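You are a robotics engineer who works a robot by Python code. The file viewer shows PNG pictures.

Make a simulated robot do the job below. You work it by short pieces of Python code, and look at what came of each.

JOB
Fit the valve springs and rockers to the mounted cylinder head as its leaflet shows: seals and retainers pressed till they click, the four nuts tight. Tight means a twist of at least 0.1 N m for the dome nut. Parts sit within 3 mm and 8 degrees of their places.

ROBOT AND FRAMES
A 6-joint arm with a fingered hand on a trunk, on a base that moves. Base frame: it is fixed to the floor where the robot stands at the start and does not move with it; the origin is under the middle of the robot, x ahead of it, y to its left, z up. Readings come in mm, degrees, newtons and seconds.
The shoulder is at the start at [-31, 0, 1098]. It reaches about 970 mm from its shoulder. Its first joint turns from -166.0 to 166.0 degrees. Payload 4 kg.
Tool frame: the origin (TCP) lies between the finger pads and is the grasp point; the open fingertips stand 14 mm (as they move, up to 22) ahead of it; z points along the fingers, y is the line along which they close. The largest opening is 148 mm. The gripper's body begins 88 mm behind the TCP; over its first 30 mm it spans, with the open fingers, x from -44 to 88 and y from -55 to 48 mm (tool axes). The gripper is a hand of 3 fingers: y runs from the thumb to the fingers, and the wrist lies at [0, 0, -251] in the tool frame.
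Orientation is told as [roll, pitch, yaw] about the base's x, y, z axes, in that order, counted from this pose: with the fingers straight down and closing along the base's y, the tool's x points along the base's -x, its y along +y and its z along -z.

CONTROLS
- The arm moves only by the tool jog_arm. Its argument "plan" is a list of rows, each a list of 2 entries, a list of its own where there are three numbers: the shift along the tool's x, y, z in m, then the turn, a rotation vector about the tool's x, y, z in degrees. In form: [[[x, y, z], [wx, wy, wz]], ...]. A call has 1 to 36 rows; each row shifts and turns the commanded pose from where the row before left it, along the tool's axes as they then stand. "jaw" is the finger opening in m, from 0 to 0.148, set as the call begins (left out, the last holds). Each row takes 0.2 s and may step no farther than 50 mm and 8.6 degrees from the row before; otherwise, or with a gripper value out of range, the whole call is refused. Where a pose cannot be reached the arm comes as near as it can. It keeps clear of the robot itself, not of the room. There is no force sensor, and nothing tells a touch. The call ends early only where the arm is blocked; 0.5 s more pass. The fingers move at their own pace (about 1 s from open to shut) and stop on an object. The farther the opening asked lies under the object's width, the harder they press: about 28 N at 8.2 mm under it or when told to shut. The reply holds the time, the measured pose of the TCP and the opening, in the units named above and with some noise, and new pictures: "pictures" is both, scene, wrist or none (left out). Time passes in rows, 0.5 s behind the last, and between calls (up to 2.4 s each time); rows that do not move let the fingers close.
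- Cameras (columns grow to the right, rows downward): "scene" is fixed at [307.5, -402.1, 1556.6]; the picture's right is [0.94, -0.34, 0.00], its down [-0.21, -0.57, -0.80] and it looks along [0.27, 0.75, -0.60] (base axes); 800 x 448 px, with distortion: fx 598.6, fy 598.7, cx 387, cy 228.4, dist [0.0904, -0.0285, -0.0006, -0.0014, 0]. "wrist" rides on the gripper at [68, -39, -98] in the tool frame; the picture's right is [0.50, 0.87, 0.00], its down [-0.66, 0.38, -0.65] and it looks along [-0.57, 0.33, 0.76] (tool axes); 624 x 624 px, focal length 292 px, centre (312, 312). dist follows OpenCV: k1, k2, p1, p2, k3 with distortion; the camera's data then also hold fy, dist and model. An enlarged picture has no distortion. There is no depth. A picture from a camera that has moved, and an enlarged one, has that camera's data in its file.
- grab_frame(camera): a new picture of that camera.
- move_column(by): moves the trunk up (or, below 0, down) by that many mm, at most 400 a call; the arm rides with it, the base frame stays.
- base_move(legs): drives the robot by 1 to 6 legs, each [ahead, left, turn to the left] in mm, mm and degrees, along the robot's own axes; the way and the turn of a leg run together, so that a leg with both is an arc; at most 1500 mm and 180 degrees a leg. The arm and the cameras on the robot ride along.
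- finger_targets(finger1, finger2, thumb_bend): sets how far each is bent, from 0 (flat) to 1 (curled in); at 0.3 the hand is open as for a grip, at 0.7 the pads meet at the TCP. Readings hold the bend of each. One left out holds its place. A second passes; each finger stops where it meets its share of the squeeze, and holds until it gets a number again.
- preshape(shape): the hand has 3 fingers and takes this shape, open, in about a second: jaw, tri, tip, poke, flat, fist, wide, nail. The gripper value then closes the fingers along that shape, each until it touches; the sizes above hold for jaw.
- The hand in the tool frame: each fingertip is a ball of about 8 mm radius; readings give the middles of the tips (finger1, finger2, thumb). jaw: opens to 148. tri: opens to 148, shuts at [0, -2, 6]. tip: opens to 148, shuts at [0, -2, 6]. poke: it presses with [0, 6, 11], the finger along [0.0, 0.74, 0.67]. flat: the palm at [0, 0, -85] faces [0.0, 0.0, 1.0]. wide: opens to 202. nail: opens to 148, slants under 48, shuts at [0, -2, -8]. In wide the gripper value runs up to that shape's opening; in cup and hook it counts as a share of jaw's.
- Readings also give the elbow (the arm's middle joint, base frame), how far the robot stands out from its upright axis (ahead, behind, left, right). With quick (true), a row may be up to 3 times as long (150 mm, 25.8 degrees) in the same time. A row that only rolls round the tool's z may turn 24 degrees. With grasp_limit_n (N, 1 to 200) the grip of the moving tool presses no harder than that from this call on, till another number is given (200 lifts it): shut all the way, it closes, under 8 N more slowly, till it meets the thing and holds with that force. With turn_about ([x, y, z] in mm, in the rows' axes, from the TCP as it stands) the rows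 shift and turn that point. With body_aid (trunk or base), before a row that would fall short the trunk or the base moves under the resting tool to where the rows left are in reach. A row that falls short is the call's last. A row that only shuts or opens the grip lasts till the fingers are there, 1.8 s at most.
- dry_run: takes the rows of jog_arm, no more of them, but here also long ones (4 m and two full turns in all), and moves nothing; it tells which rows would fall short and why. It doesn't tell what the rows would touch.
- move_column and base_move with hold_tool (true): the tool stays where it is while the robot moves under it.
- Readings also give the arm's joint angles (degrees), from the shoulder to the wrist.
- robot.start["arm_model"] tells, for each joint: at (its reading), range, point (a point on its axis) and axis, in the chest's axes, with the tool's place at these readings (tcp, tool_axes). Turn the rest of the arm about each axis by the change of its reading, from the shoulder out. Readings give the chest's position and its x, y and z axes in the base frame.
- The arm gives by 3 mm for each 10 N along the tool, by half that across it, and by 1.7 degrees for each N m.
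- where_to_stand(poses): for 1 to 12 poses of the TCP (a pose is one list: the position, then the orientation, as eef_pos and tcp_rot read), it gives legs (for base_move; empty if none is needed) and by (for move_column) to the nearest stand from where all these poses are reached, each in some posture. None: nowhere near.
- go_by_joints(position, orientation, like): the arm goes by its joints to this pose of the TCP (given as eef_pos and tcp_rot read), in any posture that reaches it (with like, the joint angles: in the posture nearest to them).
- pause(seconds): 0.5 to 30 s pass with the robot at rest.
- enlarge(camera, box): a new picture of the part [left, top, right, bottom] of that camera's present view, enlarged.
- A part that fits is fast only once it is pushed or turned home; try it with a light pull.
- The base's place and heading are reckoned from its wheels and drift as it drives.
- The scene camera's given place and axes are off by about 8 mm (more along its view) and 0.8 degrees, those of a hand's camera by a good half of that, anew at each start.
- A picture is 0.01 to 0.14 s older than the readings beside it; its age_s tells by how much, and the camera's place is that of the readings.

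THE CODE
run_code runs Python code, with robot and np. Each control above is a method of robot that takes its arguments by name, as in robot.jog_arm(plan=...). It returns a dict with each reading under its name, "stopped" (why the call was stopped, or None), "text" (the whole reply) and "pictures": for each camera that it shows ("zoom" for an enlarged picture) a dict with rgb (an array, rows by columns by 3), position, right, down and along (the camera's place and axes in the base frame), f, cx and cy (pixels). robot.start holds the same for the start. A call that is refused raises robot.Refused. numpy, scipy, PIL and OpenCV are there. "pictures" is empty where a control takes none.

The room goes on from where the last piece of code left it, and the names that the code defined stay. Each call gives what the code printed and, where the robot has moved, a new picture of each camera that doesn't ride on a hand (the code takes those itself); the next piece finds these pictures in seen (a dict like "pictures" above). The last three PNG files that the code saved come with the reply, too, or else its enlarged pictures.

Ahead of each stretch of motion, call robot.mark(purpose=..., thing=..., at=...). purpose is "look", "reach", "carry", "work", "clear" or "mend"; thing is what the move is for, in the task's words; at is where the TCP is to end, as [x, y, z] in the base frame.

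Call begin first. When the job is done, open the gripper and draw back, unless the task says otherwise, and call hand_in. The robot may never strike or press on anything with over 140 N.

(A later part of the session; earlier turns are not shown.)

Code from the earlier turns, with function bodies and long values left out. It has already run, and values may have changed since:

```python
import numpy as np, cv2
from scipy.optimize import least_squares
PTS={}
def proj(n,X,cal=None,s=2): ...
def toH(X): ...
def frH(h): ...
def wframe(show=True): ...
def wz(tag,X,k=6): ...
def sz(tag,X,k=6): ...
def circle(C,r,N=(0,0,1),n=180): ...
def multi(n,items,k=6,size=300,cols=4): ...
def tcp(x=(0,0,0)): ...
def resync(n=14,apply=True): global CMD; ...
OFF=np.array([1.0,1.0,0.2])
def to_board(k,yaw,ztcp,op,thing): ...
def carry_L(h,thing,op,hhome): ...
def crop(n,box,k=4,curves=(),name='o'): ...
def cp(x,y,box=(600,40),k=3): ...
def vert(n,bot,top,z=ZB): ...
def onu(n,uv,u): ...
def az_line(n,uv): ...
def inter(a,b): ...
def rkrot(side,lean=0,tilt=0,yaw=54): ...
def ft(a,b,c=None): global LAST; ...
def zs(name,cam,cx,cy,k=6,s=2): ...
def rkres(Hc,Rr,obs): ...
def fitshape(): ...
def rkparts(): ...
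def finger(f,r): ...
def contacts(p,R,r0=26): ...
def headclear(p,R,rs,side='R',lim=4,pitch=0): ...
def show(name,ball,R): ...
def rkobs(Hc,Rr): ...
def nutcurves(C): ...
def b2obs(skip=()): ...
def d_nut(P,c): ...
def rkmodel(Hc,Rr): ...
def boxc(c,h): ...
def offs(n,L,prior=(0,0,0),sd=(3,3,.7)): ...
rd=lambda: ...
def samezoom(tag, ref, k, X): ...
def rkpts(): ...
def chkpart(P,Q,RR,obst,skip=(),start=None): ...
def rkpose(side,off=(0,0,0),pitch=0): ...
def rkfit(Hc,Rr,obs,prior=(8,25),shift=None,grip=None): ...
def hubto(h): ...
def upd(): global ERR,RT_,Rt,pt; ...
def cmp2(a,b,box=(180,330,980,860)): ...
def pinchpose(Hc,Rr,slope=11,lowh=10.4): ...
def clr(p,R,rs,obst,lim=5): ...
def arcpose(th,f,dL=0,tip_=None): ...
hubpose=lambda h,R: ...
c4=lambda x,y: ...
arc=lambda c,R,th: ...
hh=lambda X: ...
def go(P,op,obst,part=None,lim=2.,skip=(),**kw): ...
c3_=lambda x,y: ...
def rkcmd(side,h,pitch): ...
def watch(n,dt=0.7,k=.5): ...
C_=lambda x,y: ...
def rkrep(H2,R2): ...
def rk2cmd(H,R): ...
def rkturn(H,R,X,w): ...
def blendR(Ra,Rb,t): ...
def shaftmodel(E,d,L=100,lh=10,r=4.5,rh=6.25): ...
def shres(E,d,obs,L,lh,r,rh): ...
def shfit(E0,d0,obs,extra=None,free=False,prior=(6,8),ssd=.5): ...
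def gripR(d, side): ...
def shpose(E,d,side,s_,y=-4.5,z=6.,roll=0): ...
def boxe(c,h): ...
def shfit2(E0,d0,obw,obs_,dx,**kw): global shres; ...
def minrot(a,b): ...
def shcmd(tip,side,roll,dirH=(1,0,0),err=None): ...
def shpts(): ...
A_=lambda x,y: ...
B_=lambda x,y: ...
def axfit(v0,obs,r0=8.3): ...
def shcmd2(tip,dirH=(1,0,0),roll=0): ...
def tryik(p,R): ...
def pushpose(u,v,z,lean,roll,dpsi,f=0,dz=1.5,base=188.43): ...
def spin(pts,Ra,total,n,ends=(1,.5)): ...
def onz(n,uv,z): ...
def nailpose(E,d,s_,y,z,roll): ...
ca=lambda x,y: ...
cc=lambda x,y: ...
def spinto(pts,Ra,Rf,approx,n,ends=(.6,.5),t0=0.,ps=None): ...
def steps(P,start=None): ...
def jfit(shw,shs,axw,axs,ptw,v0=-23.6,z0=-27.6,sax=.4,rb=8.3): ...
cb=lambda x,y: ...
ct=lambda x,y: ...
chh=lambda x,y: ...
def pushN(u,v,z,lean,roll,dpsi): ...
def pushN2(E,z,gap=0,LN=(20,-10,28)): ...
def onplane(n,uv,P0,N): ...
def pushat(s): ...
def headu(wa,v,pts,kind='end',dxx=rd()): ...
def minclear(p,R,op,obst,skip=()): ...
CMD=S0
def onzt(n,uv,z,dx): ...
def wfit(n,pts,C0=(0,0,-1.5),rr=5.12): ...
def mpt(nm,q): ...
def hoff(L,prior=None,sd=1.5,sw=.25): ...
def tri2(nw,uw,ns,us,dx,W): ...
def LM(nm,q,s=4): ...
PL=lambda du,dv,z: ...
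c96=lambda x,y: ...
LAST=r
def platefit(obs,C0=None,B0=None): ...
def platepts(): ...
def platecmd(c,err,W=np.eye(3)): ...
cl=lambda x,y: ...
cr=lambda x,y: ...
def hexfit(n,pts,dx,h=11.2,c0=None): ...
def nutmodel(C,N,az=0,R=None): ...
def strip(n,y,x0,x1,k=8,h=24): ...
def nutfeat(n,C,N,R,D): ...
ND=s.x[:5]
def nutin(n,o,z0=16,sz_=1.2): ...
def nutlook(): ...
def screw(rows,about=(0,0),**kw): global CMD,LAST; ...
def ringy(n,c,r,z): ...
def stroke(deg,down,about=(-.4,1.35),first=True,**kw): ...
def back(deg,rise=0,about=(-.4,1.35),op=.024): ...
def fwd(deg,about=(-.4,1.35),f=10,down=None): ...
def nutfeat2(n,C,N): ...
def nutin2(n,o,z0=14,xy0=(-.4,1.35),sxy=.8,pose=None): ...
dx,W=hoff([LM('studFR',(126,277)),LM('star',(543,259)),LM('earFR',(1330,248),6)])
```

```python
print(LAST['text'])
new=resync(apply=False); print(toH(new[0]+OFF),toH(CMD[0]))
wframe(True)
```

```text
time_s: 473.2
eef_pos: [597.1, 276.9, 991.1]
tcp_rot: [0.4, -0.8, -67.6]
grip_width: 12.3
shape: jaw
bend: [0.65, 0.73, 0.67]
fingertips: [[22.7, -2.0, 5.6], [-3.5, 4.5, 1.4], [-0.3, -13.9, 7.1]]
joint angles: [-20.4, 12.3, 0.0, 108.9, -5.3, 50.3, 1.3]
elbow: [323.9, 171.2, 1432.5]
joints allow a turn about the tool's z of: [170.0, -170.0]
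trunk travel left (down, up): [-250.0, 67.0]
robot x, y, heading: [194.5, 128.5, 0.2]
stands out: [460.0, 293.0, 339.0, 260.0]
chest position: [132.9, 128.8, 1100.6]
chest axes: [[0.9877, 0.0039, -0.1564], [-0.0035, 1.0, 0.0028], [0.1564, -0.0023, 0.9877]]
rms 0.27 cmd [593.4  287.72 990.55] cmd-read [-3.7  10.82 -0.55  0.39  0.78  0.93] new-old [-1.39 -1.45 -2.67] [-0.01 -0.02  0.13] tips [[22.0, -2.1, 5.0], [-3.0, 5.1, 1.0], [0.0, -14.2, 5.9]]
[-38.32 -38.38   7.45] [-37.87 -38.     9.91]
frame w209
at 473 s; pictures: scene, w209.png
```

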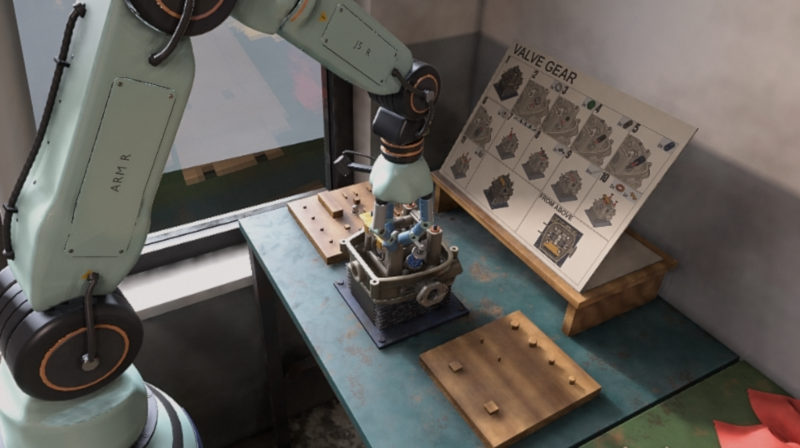

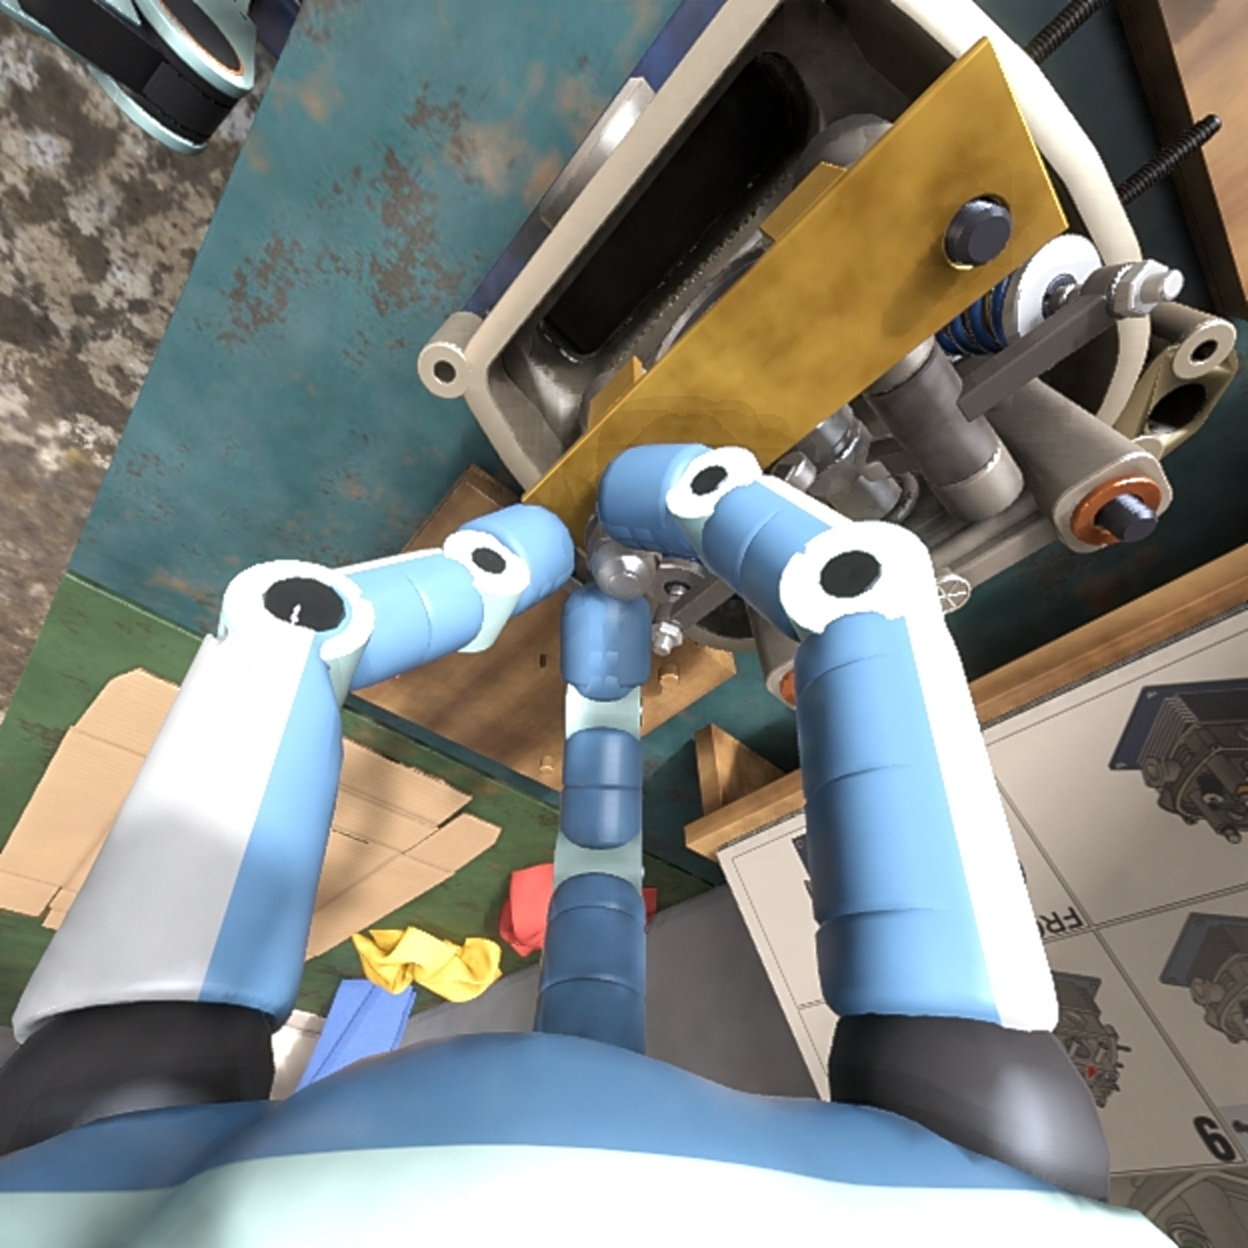

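```python
CMD=(new[0]+OFF,new[1])
robot.mark(purpose='mend',thing='first dome nut',at=(CMD[0]+[0,0,1.3]).round(1).tolist())
screw([(-1.3,0),(0,0),(0,-7.5)],about=(-.6,1.3),jaw=0.028)
wframe(False); wz('a',tcp([0,0,14]),5); sz('s',frH([-37.1,-40,0]),6)
print(toH(CMD[0]))
```

```text
t 474.2 stopped None rd [ 0.74  0.87 -0.25] rot err [ 0.01 -0.18 -0.23] j7 -5.4 tips [[18.6, 11.5, 5.9], [-20.2, 11.3, 6.1], [0.3, -21.9, 5.9]]
frame w210
s117_s
[-38.35 -38.56   8.75]
at 474 s; pictures: scene, w210_a.png, s117_s.png
```

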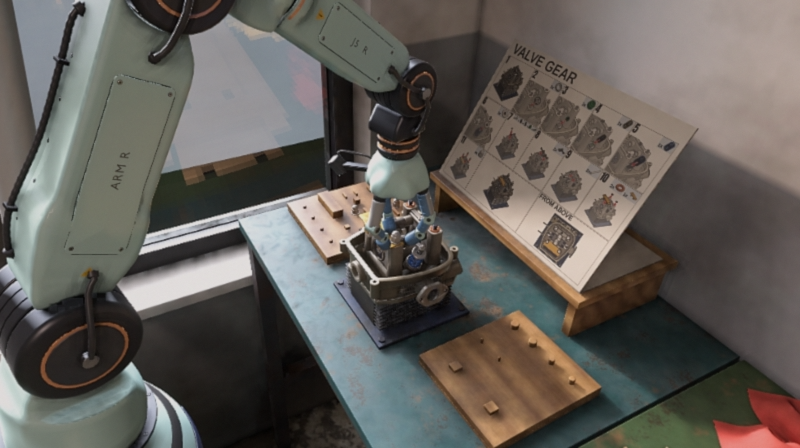

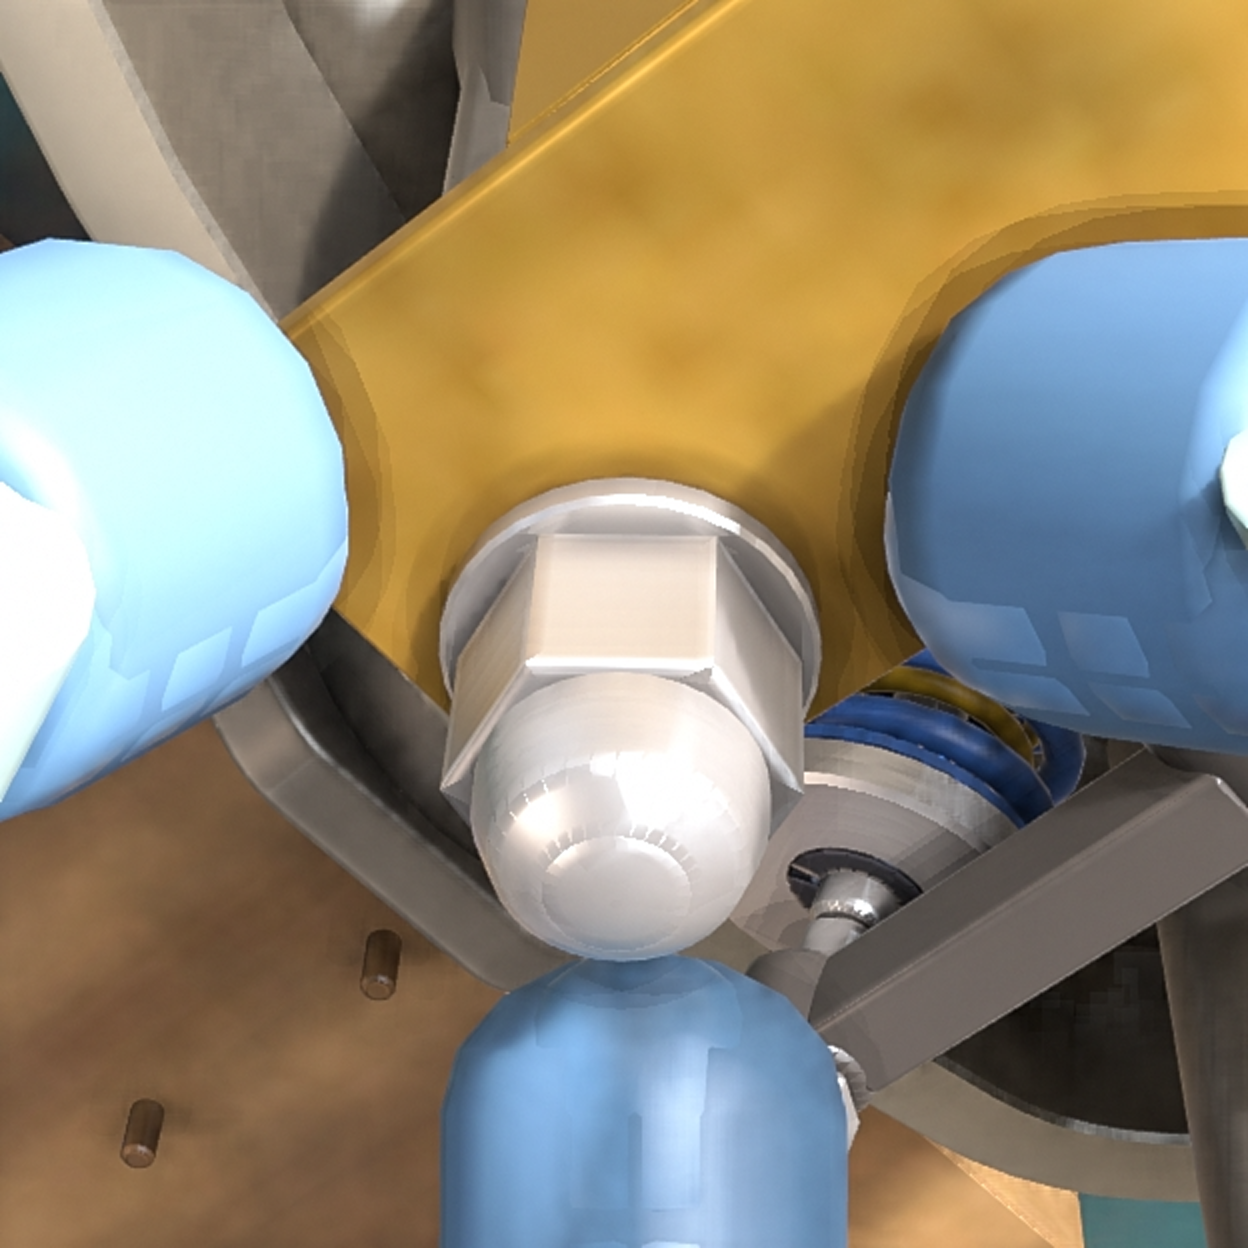

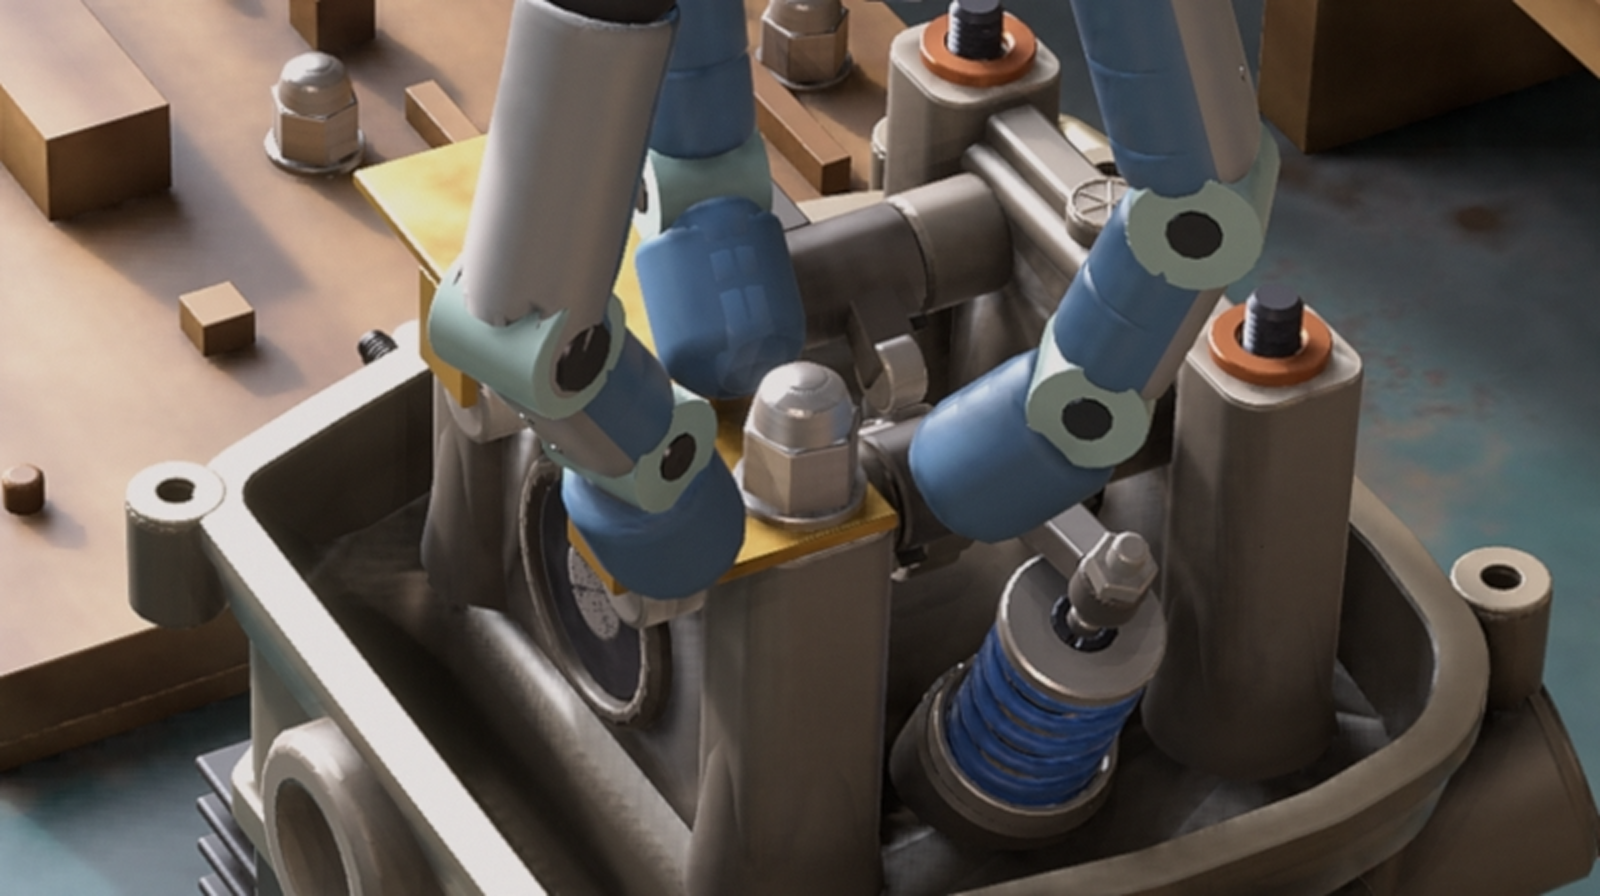

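```python
crop('s117_s',(690,340,930,620),4)
NIN=nutin('w210_a',[471,770,960,663,535,478],z0=15.3)
nutin2('w210_a',[471,770,960,439,821,478])
```

```text
nut base in tool [-1.42  1.08 15.01] tilt [-0.2 -0. ] sd [0.24 0.27 0.3  0.79 1.25] res [-0.7  0.7 -0.4  0.2  0.8 -0.7]
nut base in tool [-1.84  1.28 15.56] sd [0.17 0.09 0.25] res [ 0.5  0.6 -1.  -2.6  1.5  1. ]
at 474 s; pictures: o.png
```

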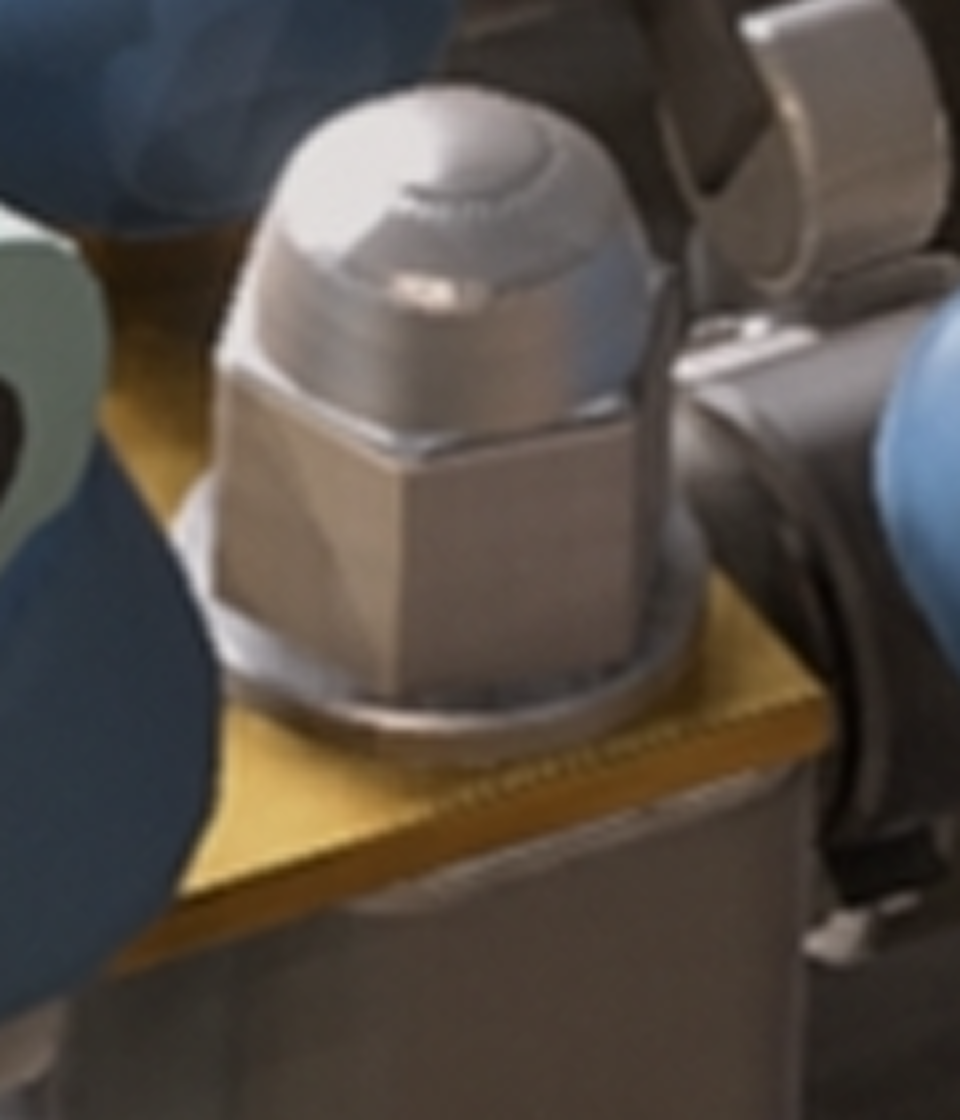

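```python
robot.mark(purpose='work',thing='first dome nut',at=CMD[0].round(1).tolist())
screw([(0,0),(0,8),(0,8)],about=(-1.2,1.2),jaw=0,grasp_limit_n=24)
wframe(False); wz('a',tcp([0,0,14]),5); sz('s',frH([-37.1,-40,0]),6)
print(LAST['bend'],LAST['grip_width'])
```

```text
t 475.9 stopped None rd [-1.49 -1.25 -0.55] rot err [ 0.02 -0.39  0.07] j7 11.0 tips [[11.6, 4.4, 5.2], [-9.2, 9.4, 5.9], [-0.1, -10.3, 4.7]]
frame w211
s118_s
[0.68, 0.68, 0.68] 9.0
at 476 s; pictures: scene, w211_a.png, s118_s.png
```

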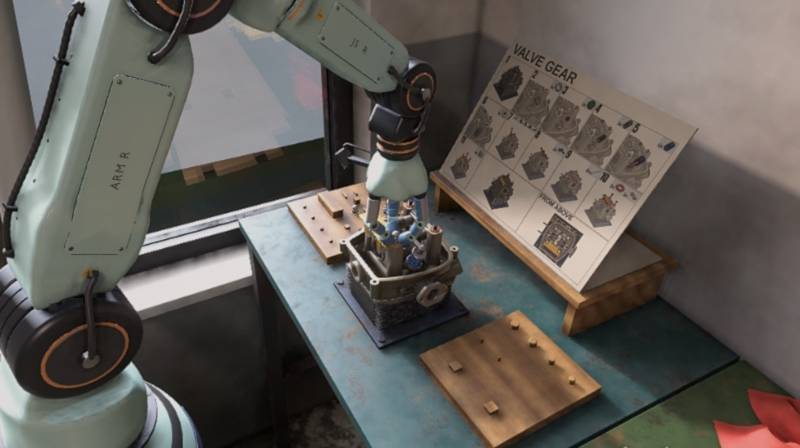

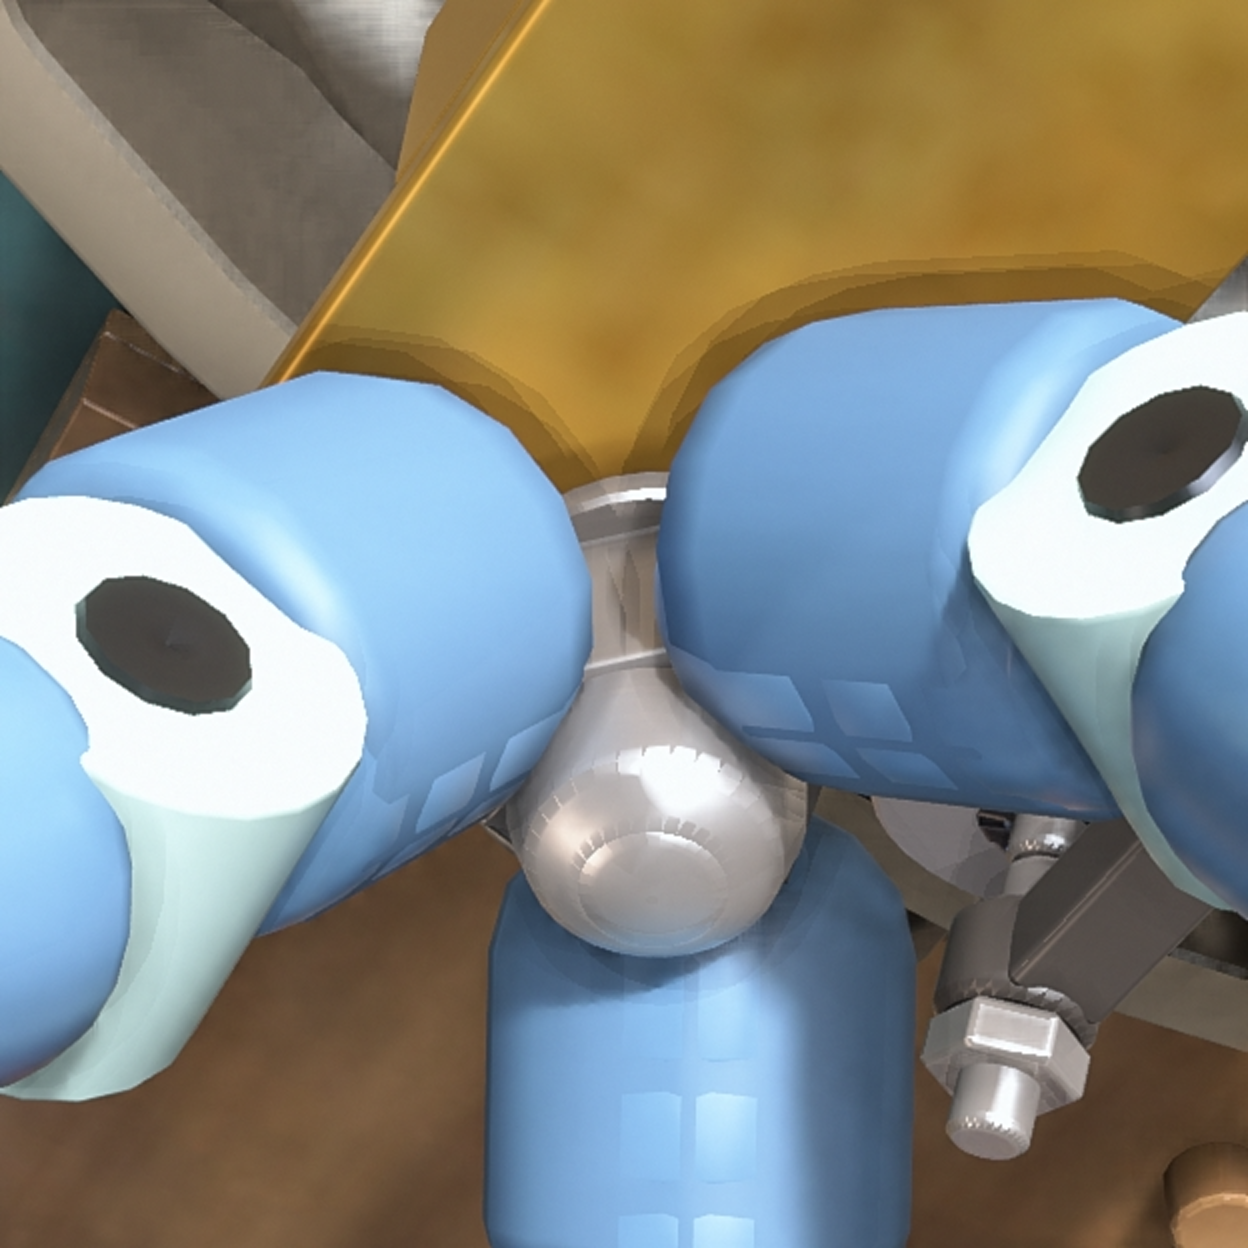

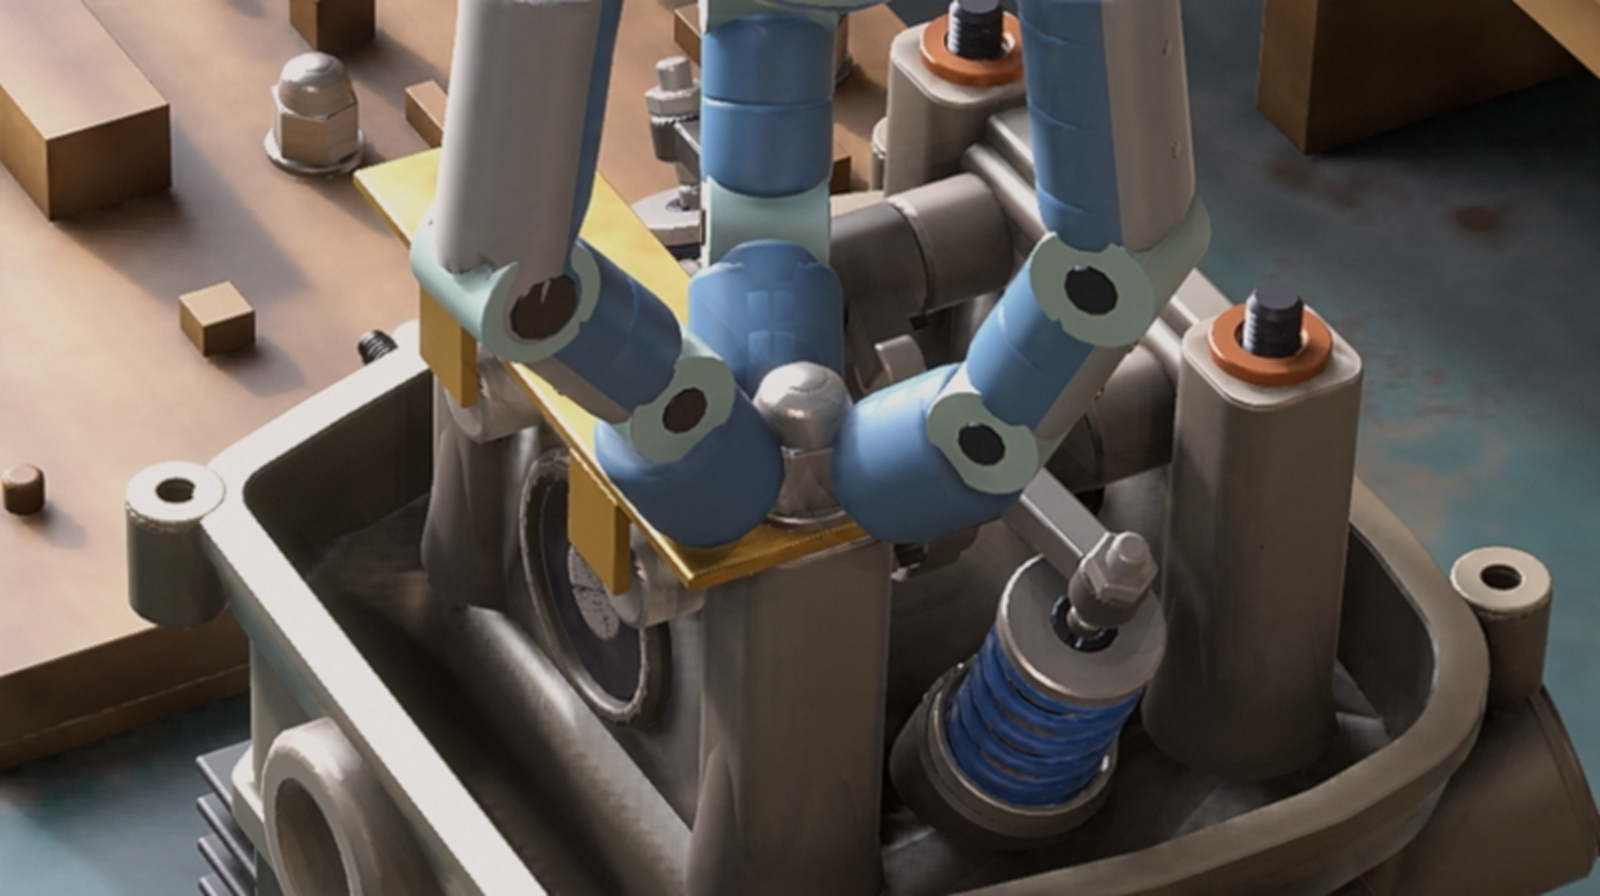

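```python
r=robot.grab_frame(camera='scene'); print(r.keys()); print(r['text'][:600])
```

```text
dict_keys(['stopped', 'text', 'taken', 'pictures'])
taken
at 476 s; pictures: none, as the robot has not moved
```

```python
screw([(0,7),(0,7)],about=(-1.2,1.2))
wframe(False); wz('a',tcp([0,0,14]),5); sz('s',frH([-37.1,-40,0]),6)
print(LAST['bend'],LAST['grip_width'],LAST['tcp_rot'])
```

```text
t 476.8 stopped None rd [-1.58 -1.46 -0.75] rot err [ 0.02 -0.19 -0.33] j7 24.4 tips [[11.6, 4.4, 5.2], [-9.4, 9.1, 5.5], [-0.1, -10.3, 4.7]]
frame w212
s119_s
[0.68, 0.68, 0.68] 9.1 [0.0, -0.2, -90.7]
at 477 s; pictures: scene, w212_a.png, s119_s.png
```

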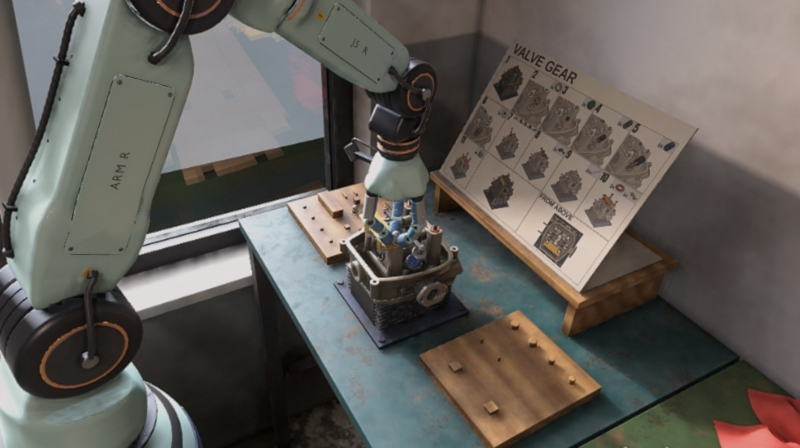

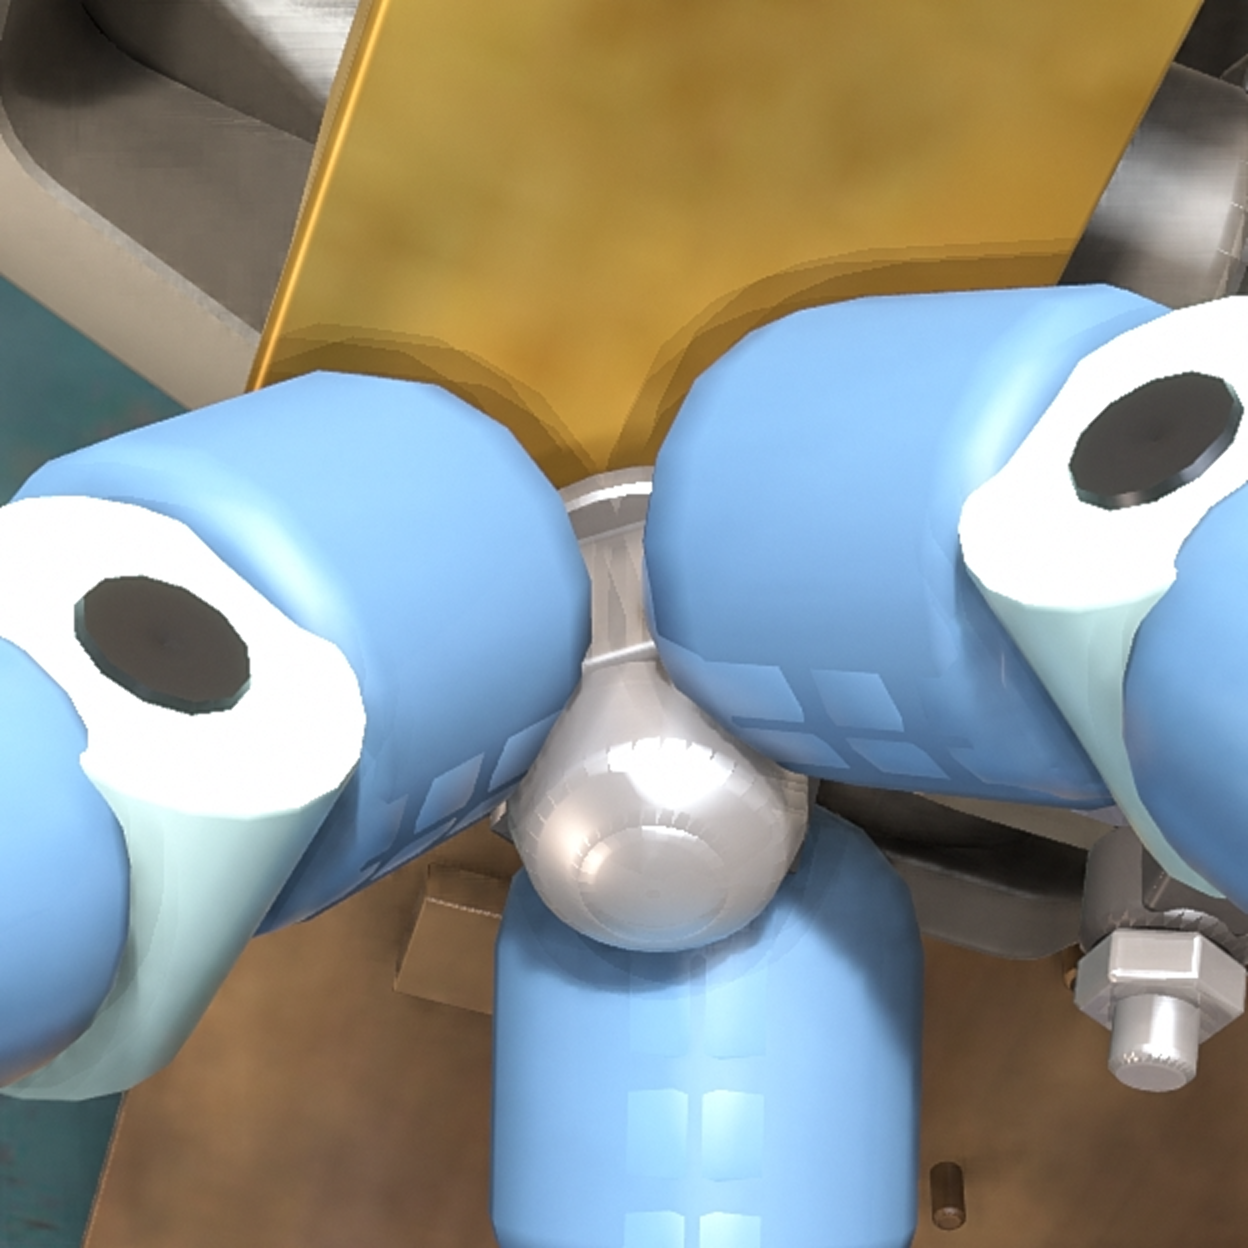

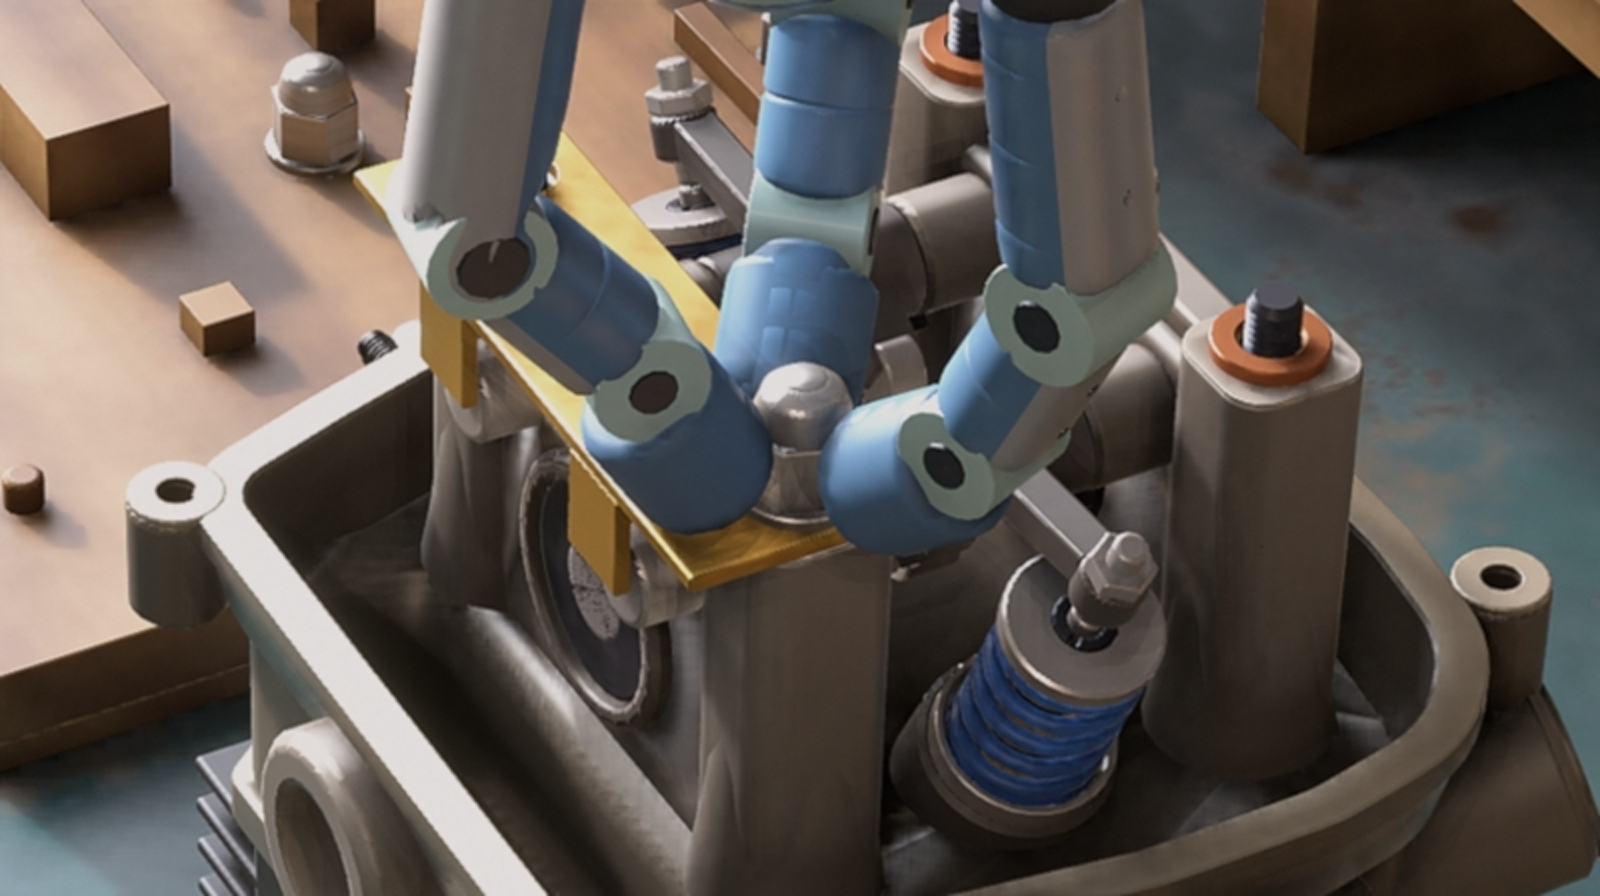

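```python
wframe(True)
multi('wrist',[(k,PTS[k]) for k in ('studNL','studFL','earNR','earNL')],k=6,size=400,cols=4)
```

```text
frame w213
at 477 s; pictures: w213.png, multi.png
```

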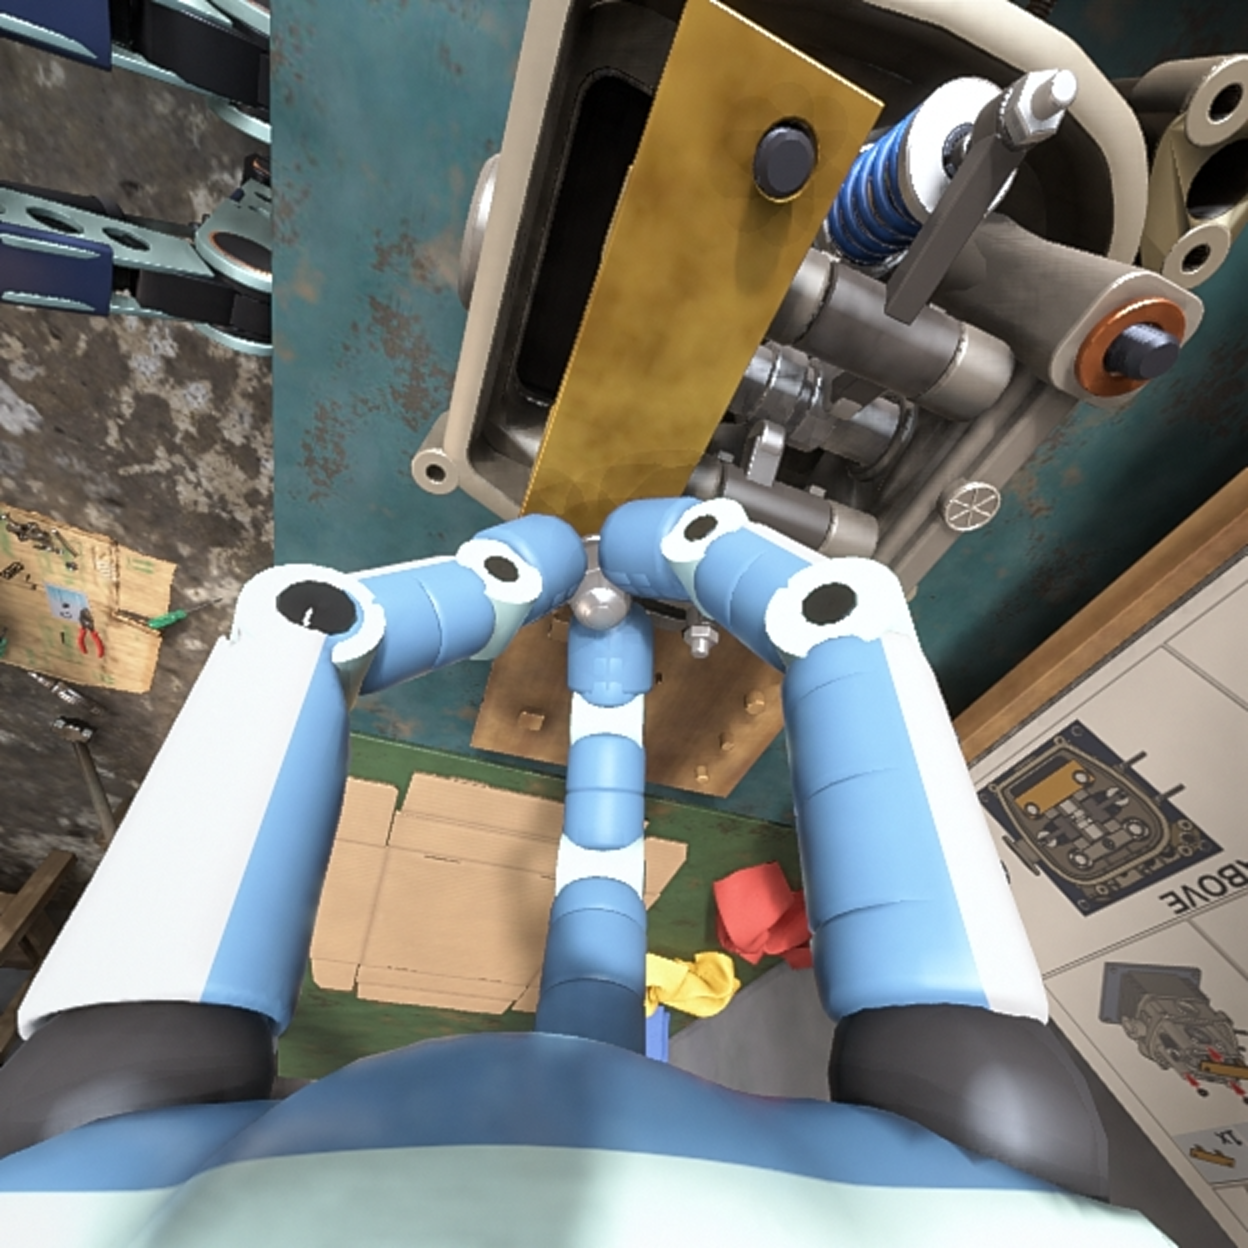

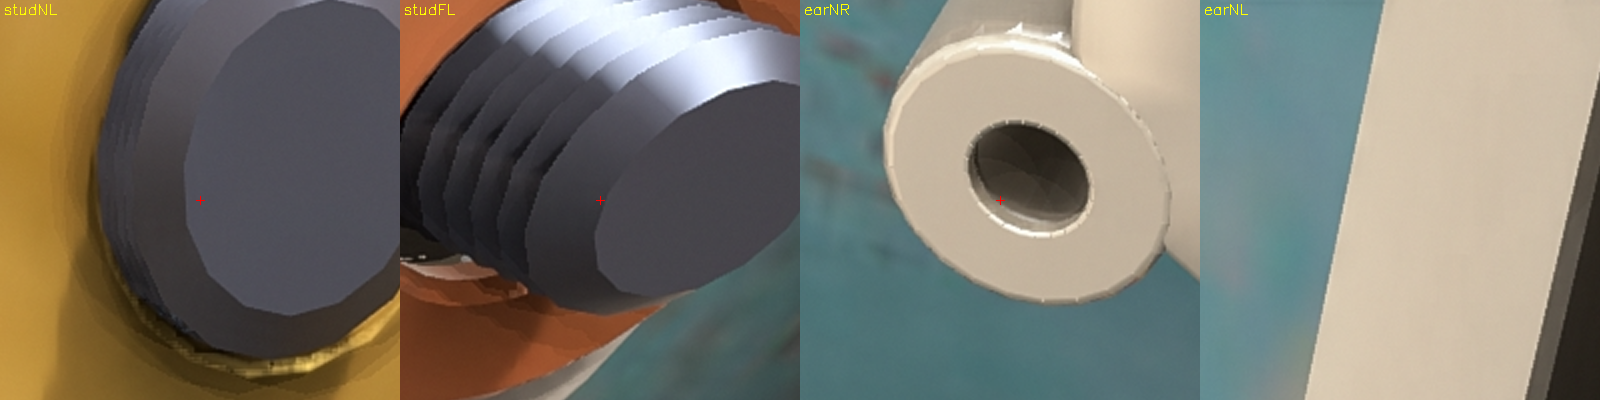

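```python
dx,W=hoff([LM('studNL',(310,157)),LM('studFL',(716,188)),LM('earNR',(1029,178),4)],sw=.5)
screw([(0,8),(0,8),(0,8)],about=(-1.0,1.2))
wz('a',tcp([0,0,14]),5)
G1=[robot.grab_frame(camera='wrist')['pictures']['wrist']['rgb'].astype(np.float32) for i in range(3)]
print(LAST['bend'],LAST['grip_width'],LAST['tcp_rot'])
```

```text
hand offset (H) [-1.5  -1.59 -0.83] turn [-0.36 -0.16  0.19] sd [0.15 0.09 0.2 ] res [ 0.  -0.2 -0.1  0.1  0.1  0.2]
t 478.0 stopped None rd [ 2.1   2.34 -1.35] rot err [-0.08  0.1   0.07] j7 48.7 tips [[7.9, 0.4, 4.0], [-10.0, 9.3, 5.8], [0.5, -11.3, 4.9]]
[0.71, 0.67, 0.68] 9.0 [0.1, 0.1, -115.1]
at 478 s; pictures: scene, w213_a.png
```

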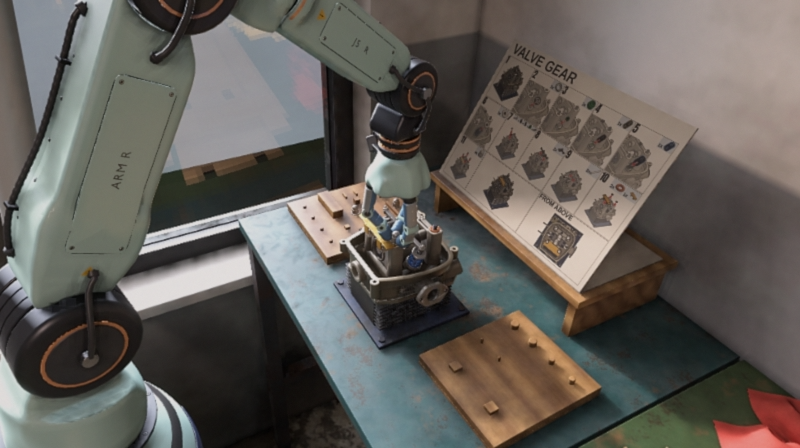

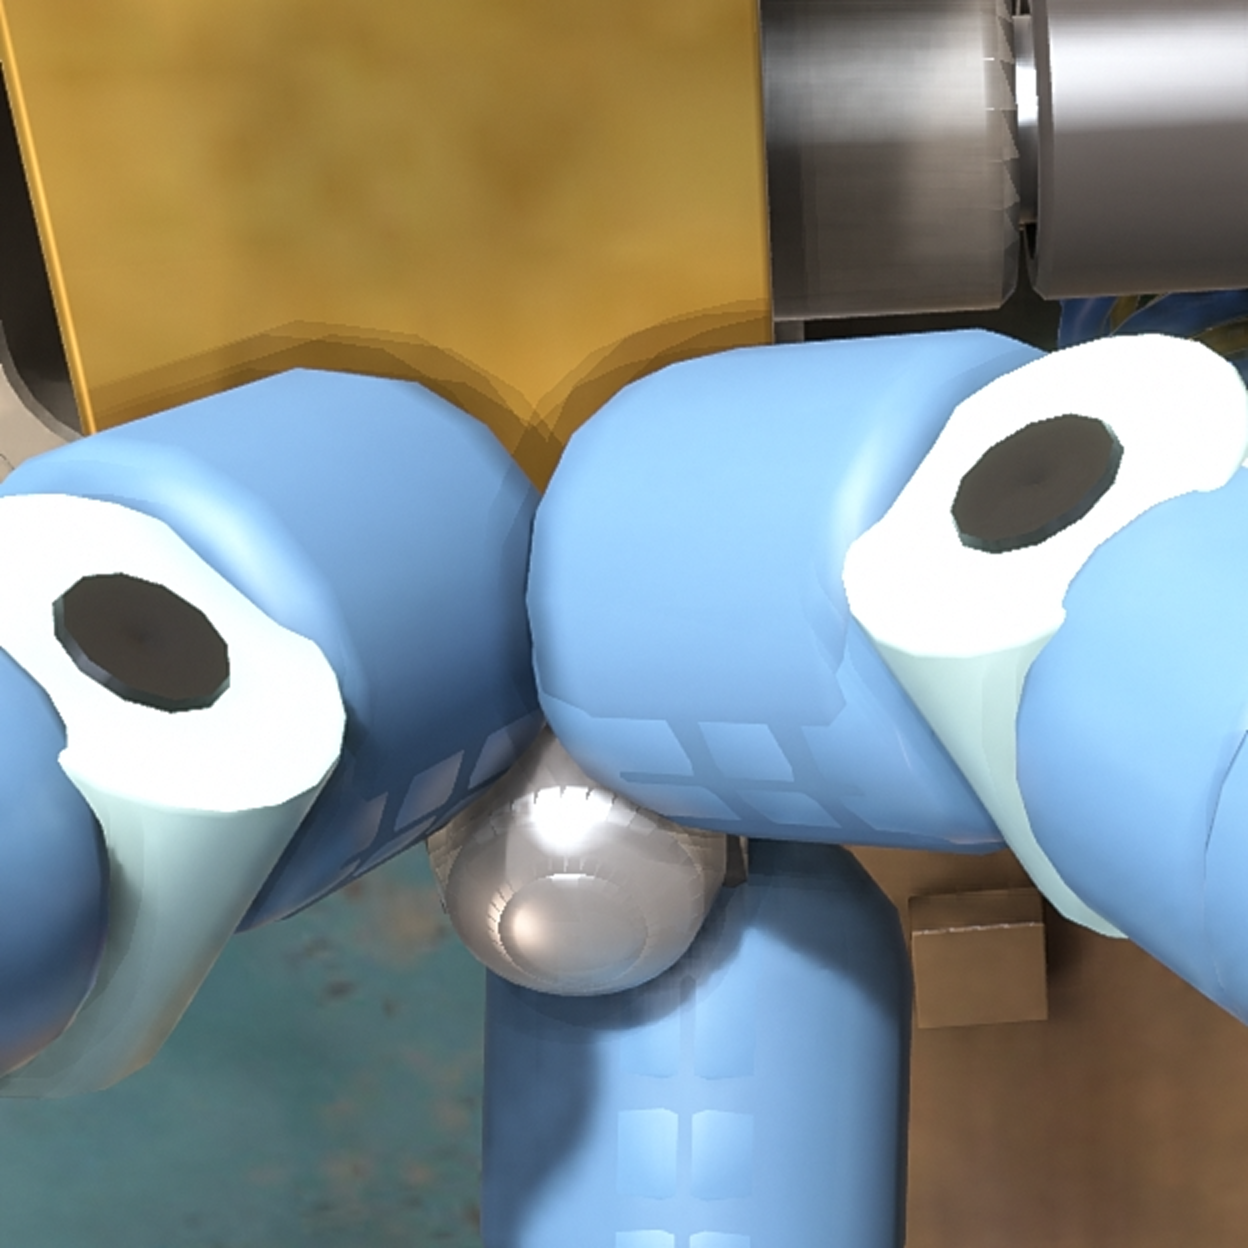

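```python
import cv2
robot.mark(purpose='clear',thing='first dome nut',at=CMD[0].round(1).tolist())
screw([(0,0)],about=(-1.0,1.2),jaw=0.03)
G2=[robot.grab_frame(camera='wrist')['pictures']['wrist']['rgb'].astype(np.float32) for i in range(3)]
wframe(True); wz('a',tcp([0,0,14]),5); sz('s',frH([-37.1,-40,0]),6)
```

```text
t 479.2 stopped None rd [-1.78  0.09  0.55] rot err [ 0.02  0.   -0.03] j7 48.5 tips [[19.6, 12.6, 5.9], [-20.8, 11.8, 6.2], [-0.6, -22.4, 6.2]]
frame w214
s120_s
at 479 s; pictures: scene, w214.png, w214_a.png, s120_s.png
```

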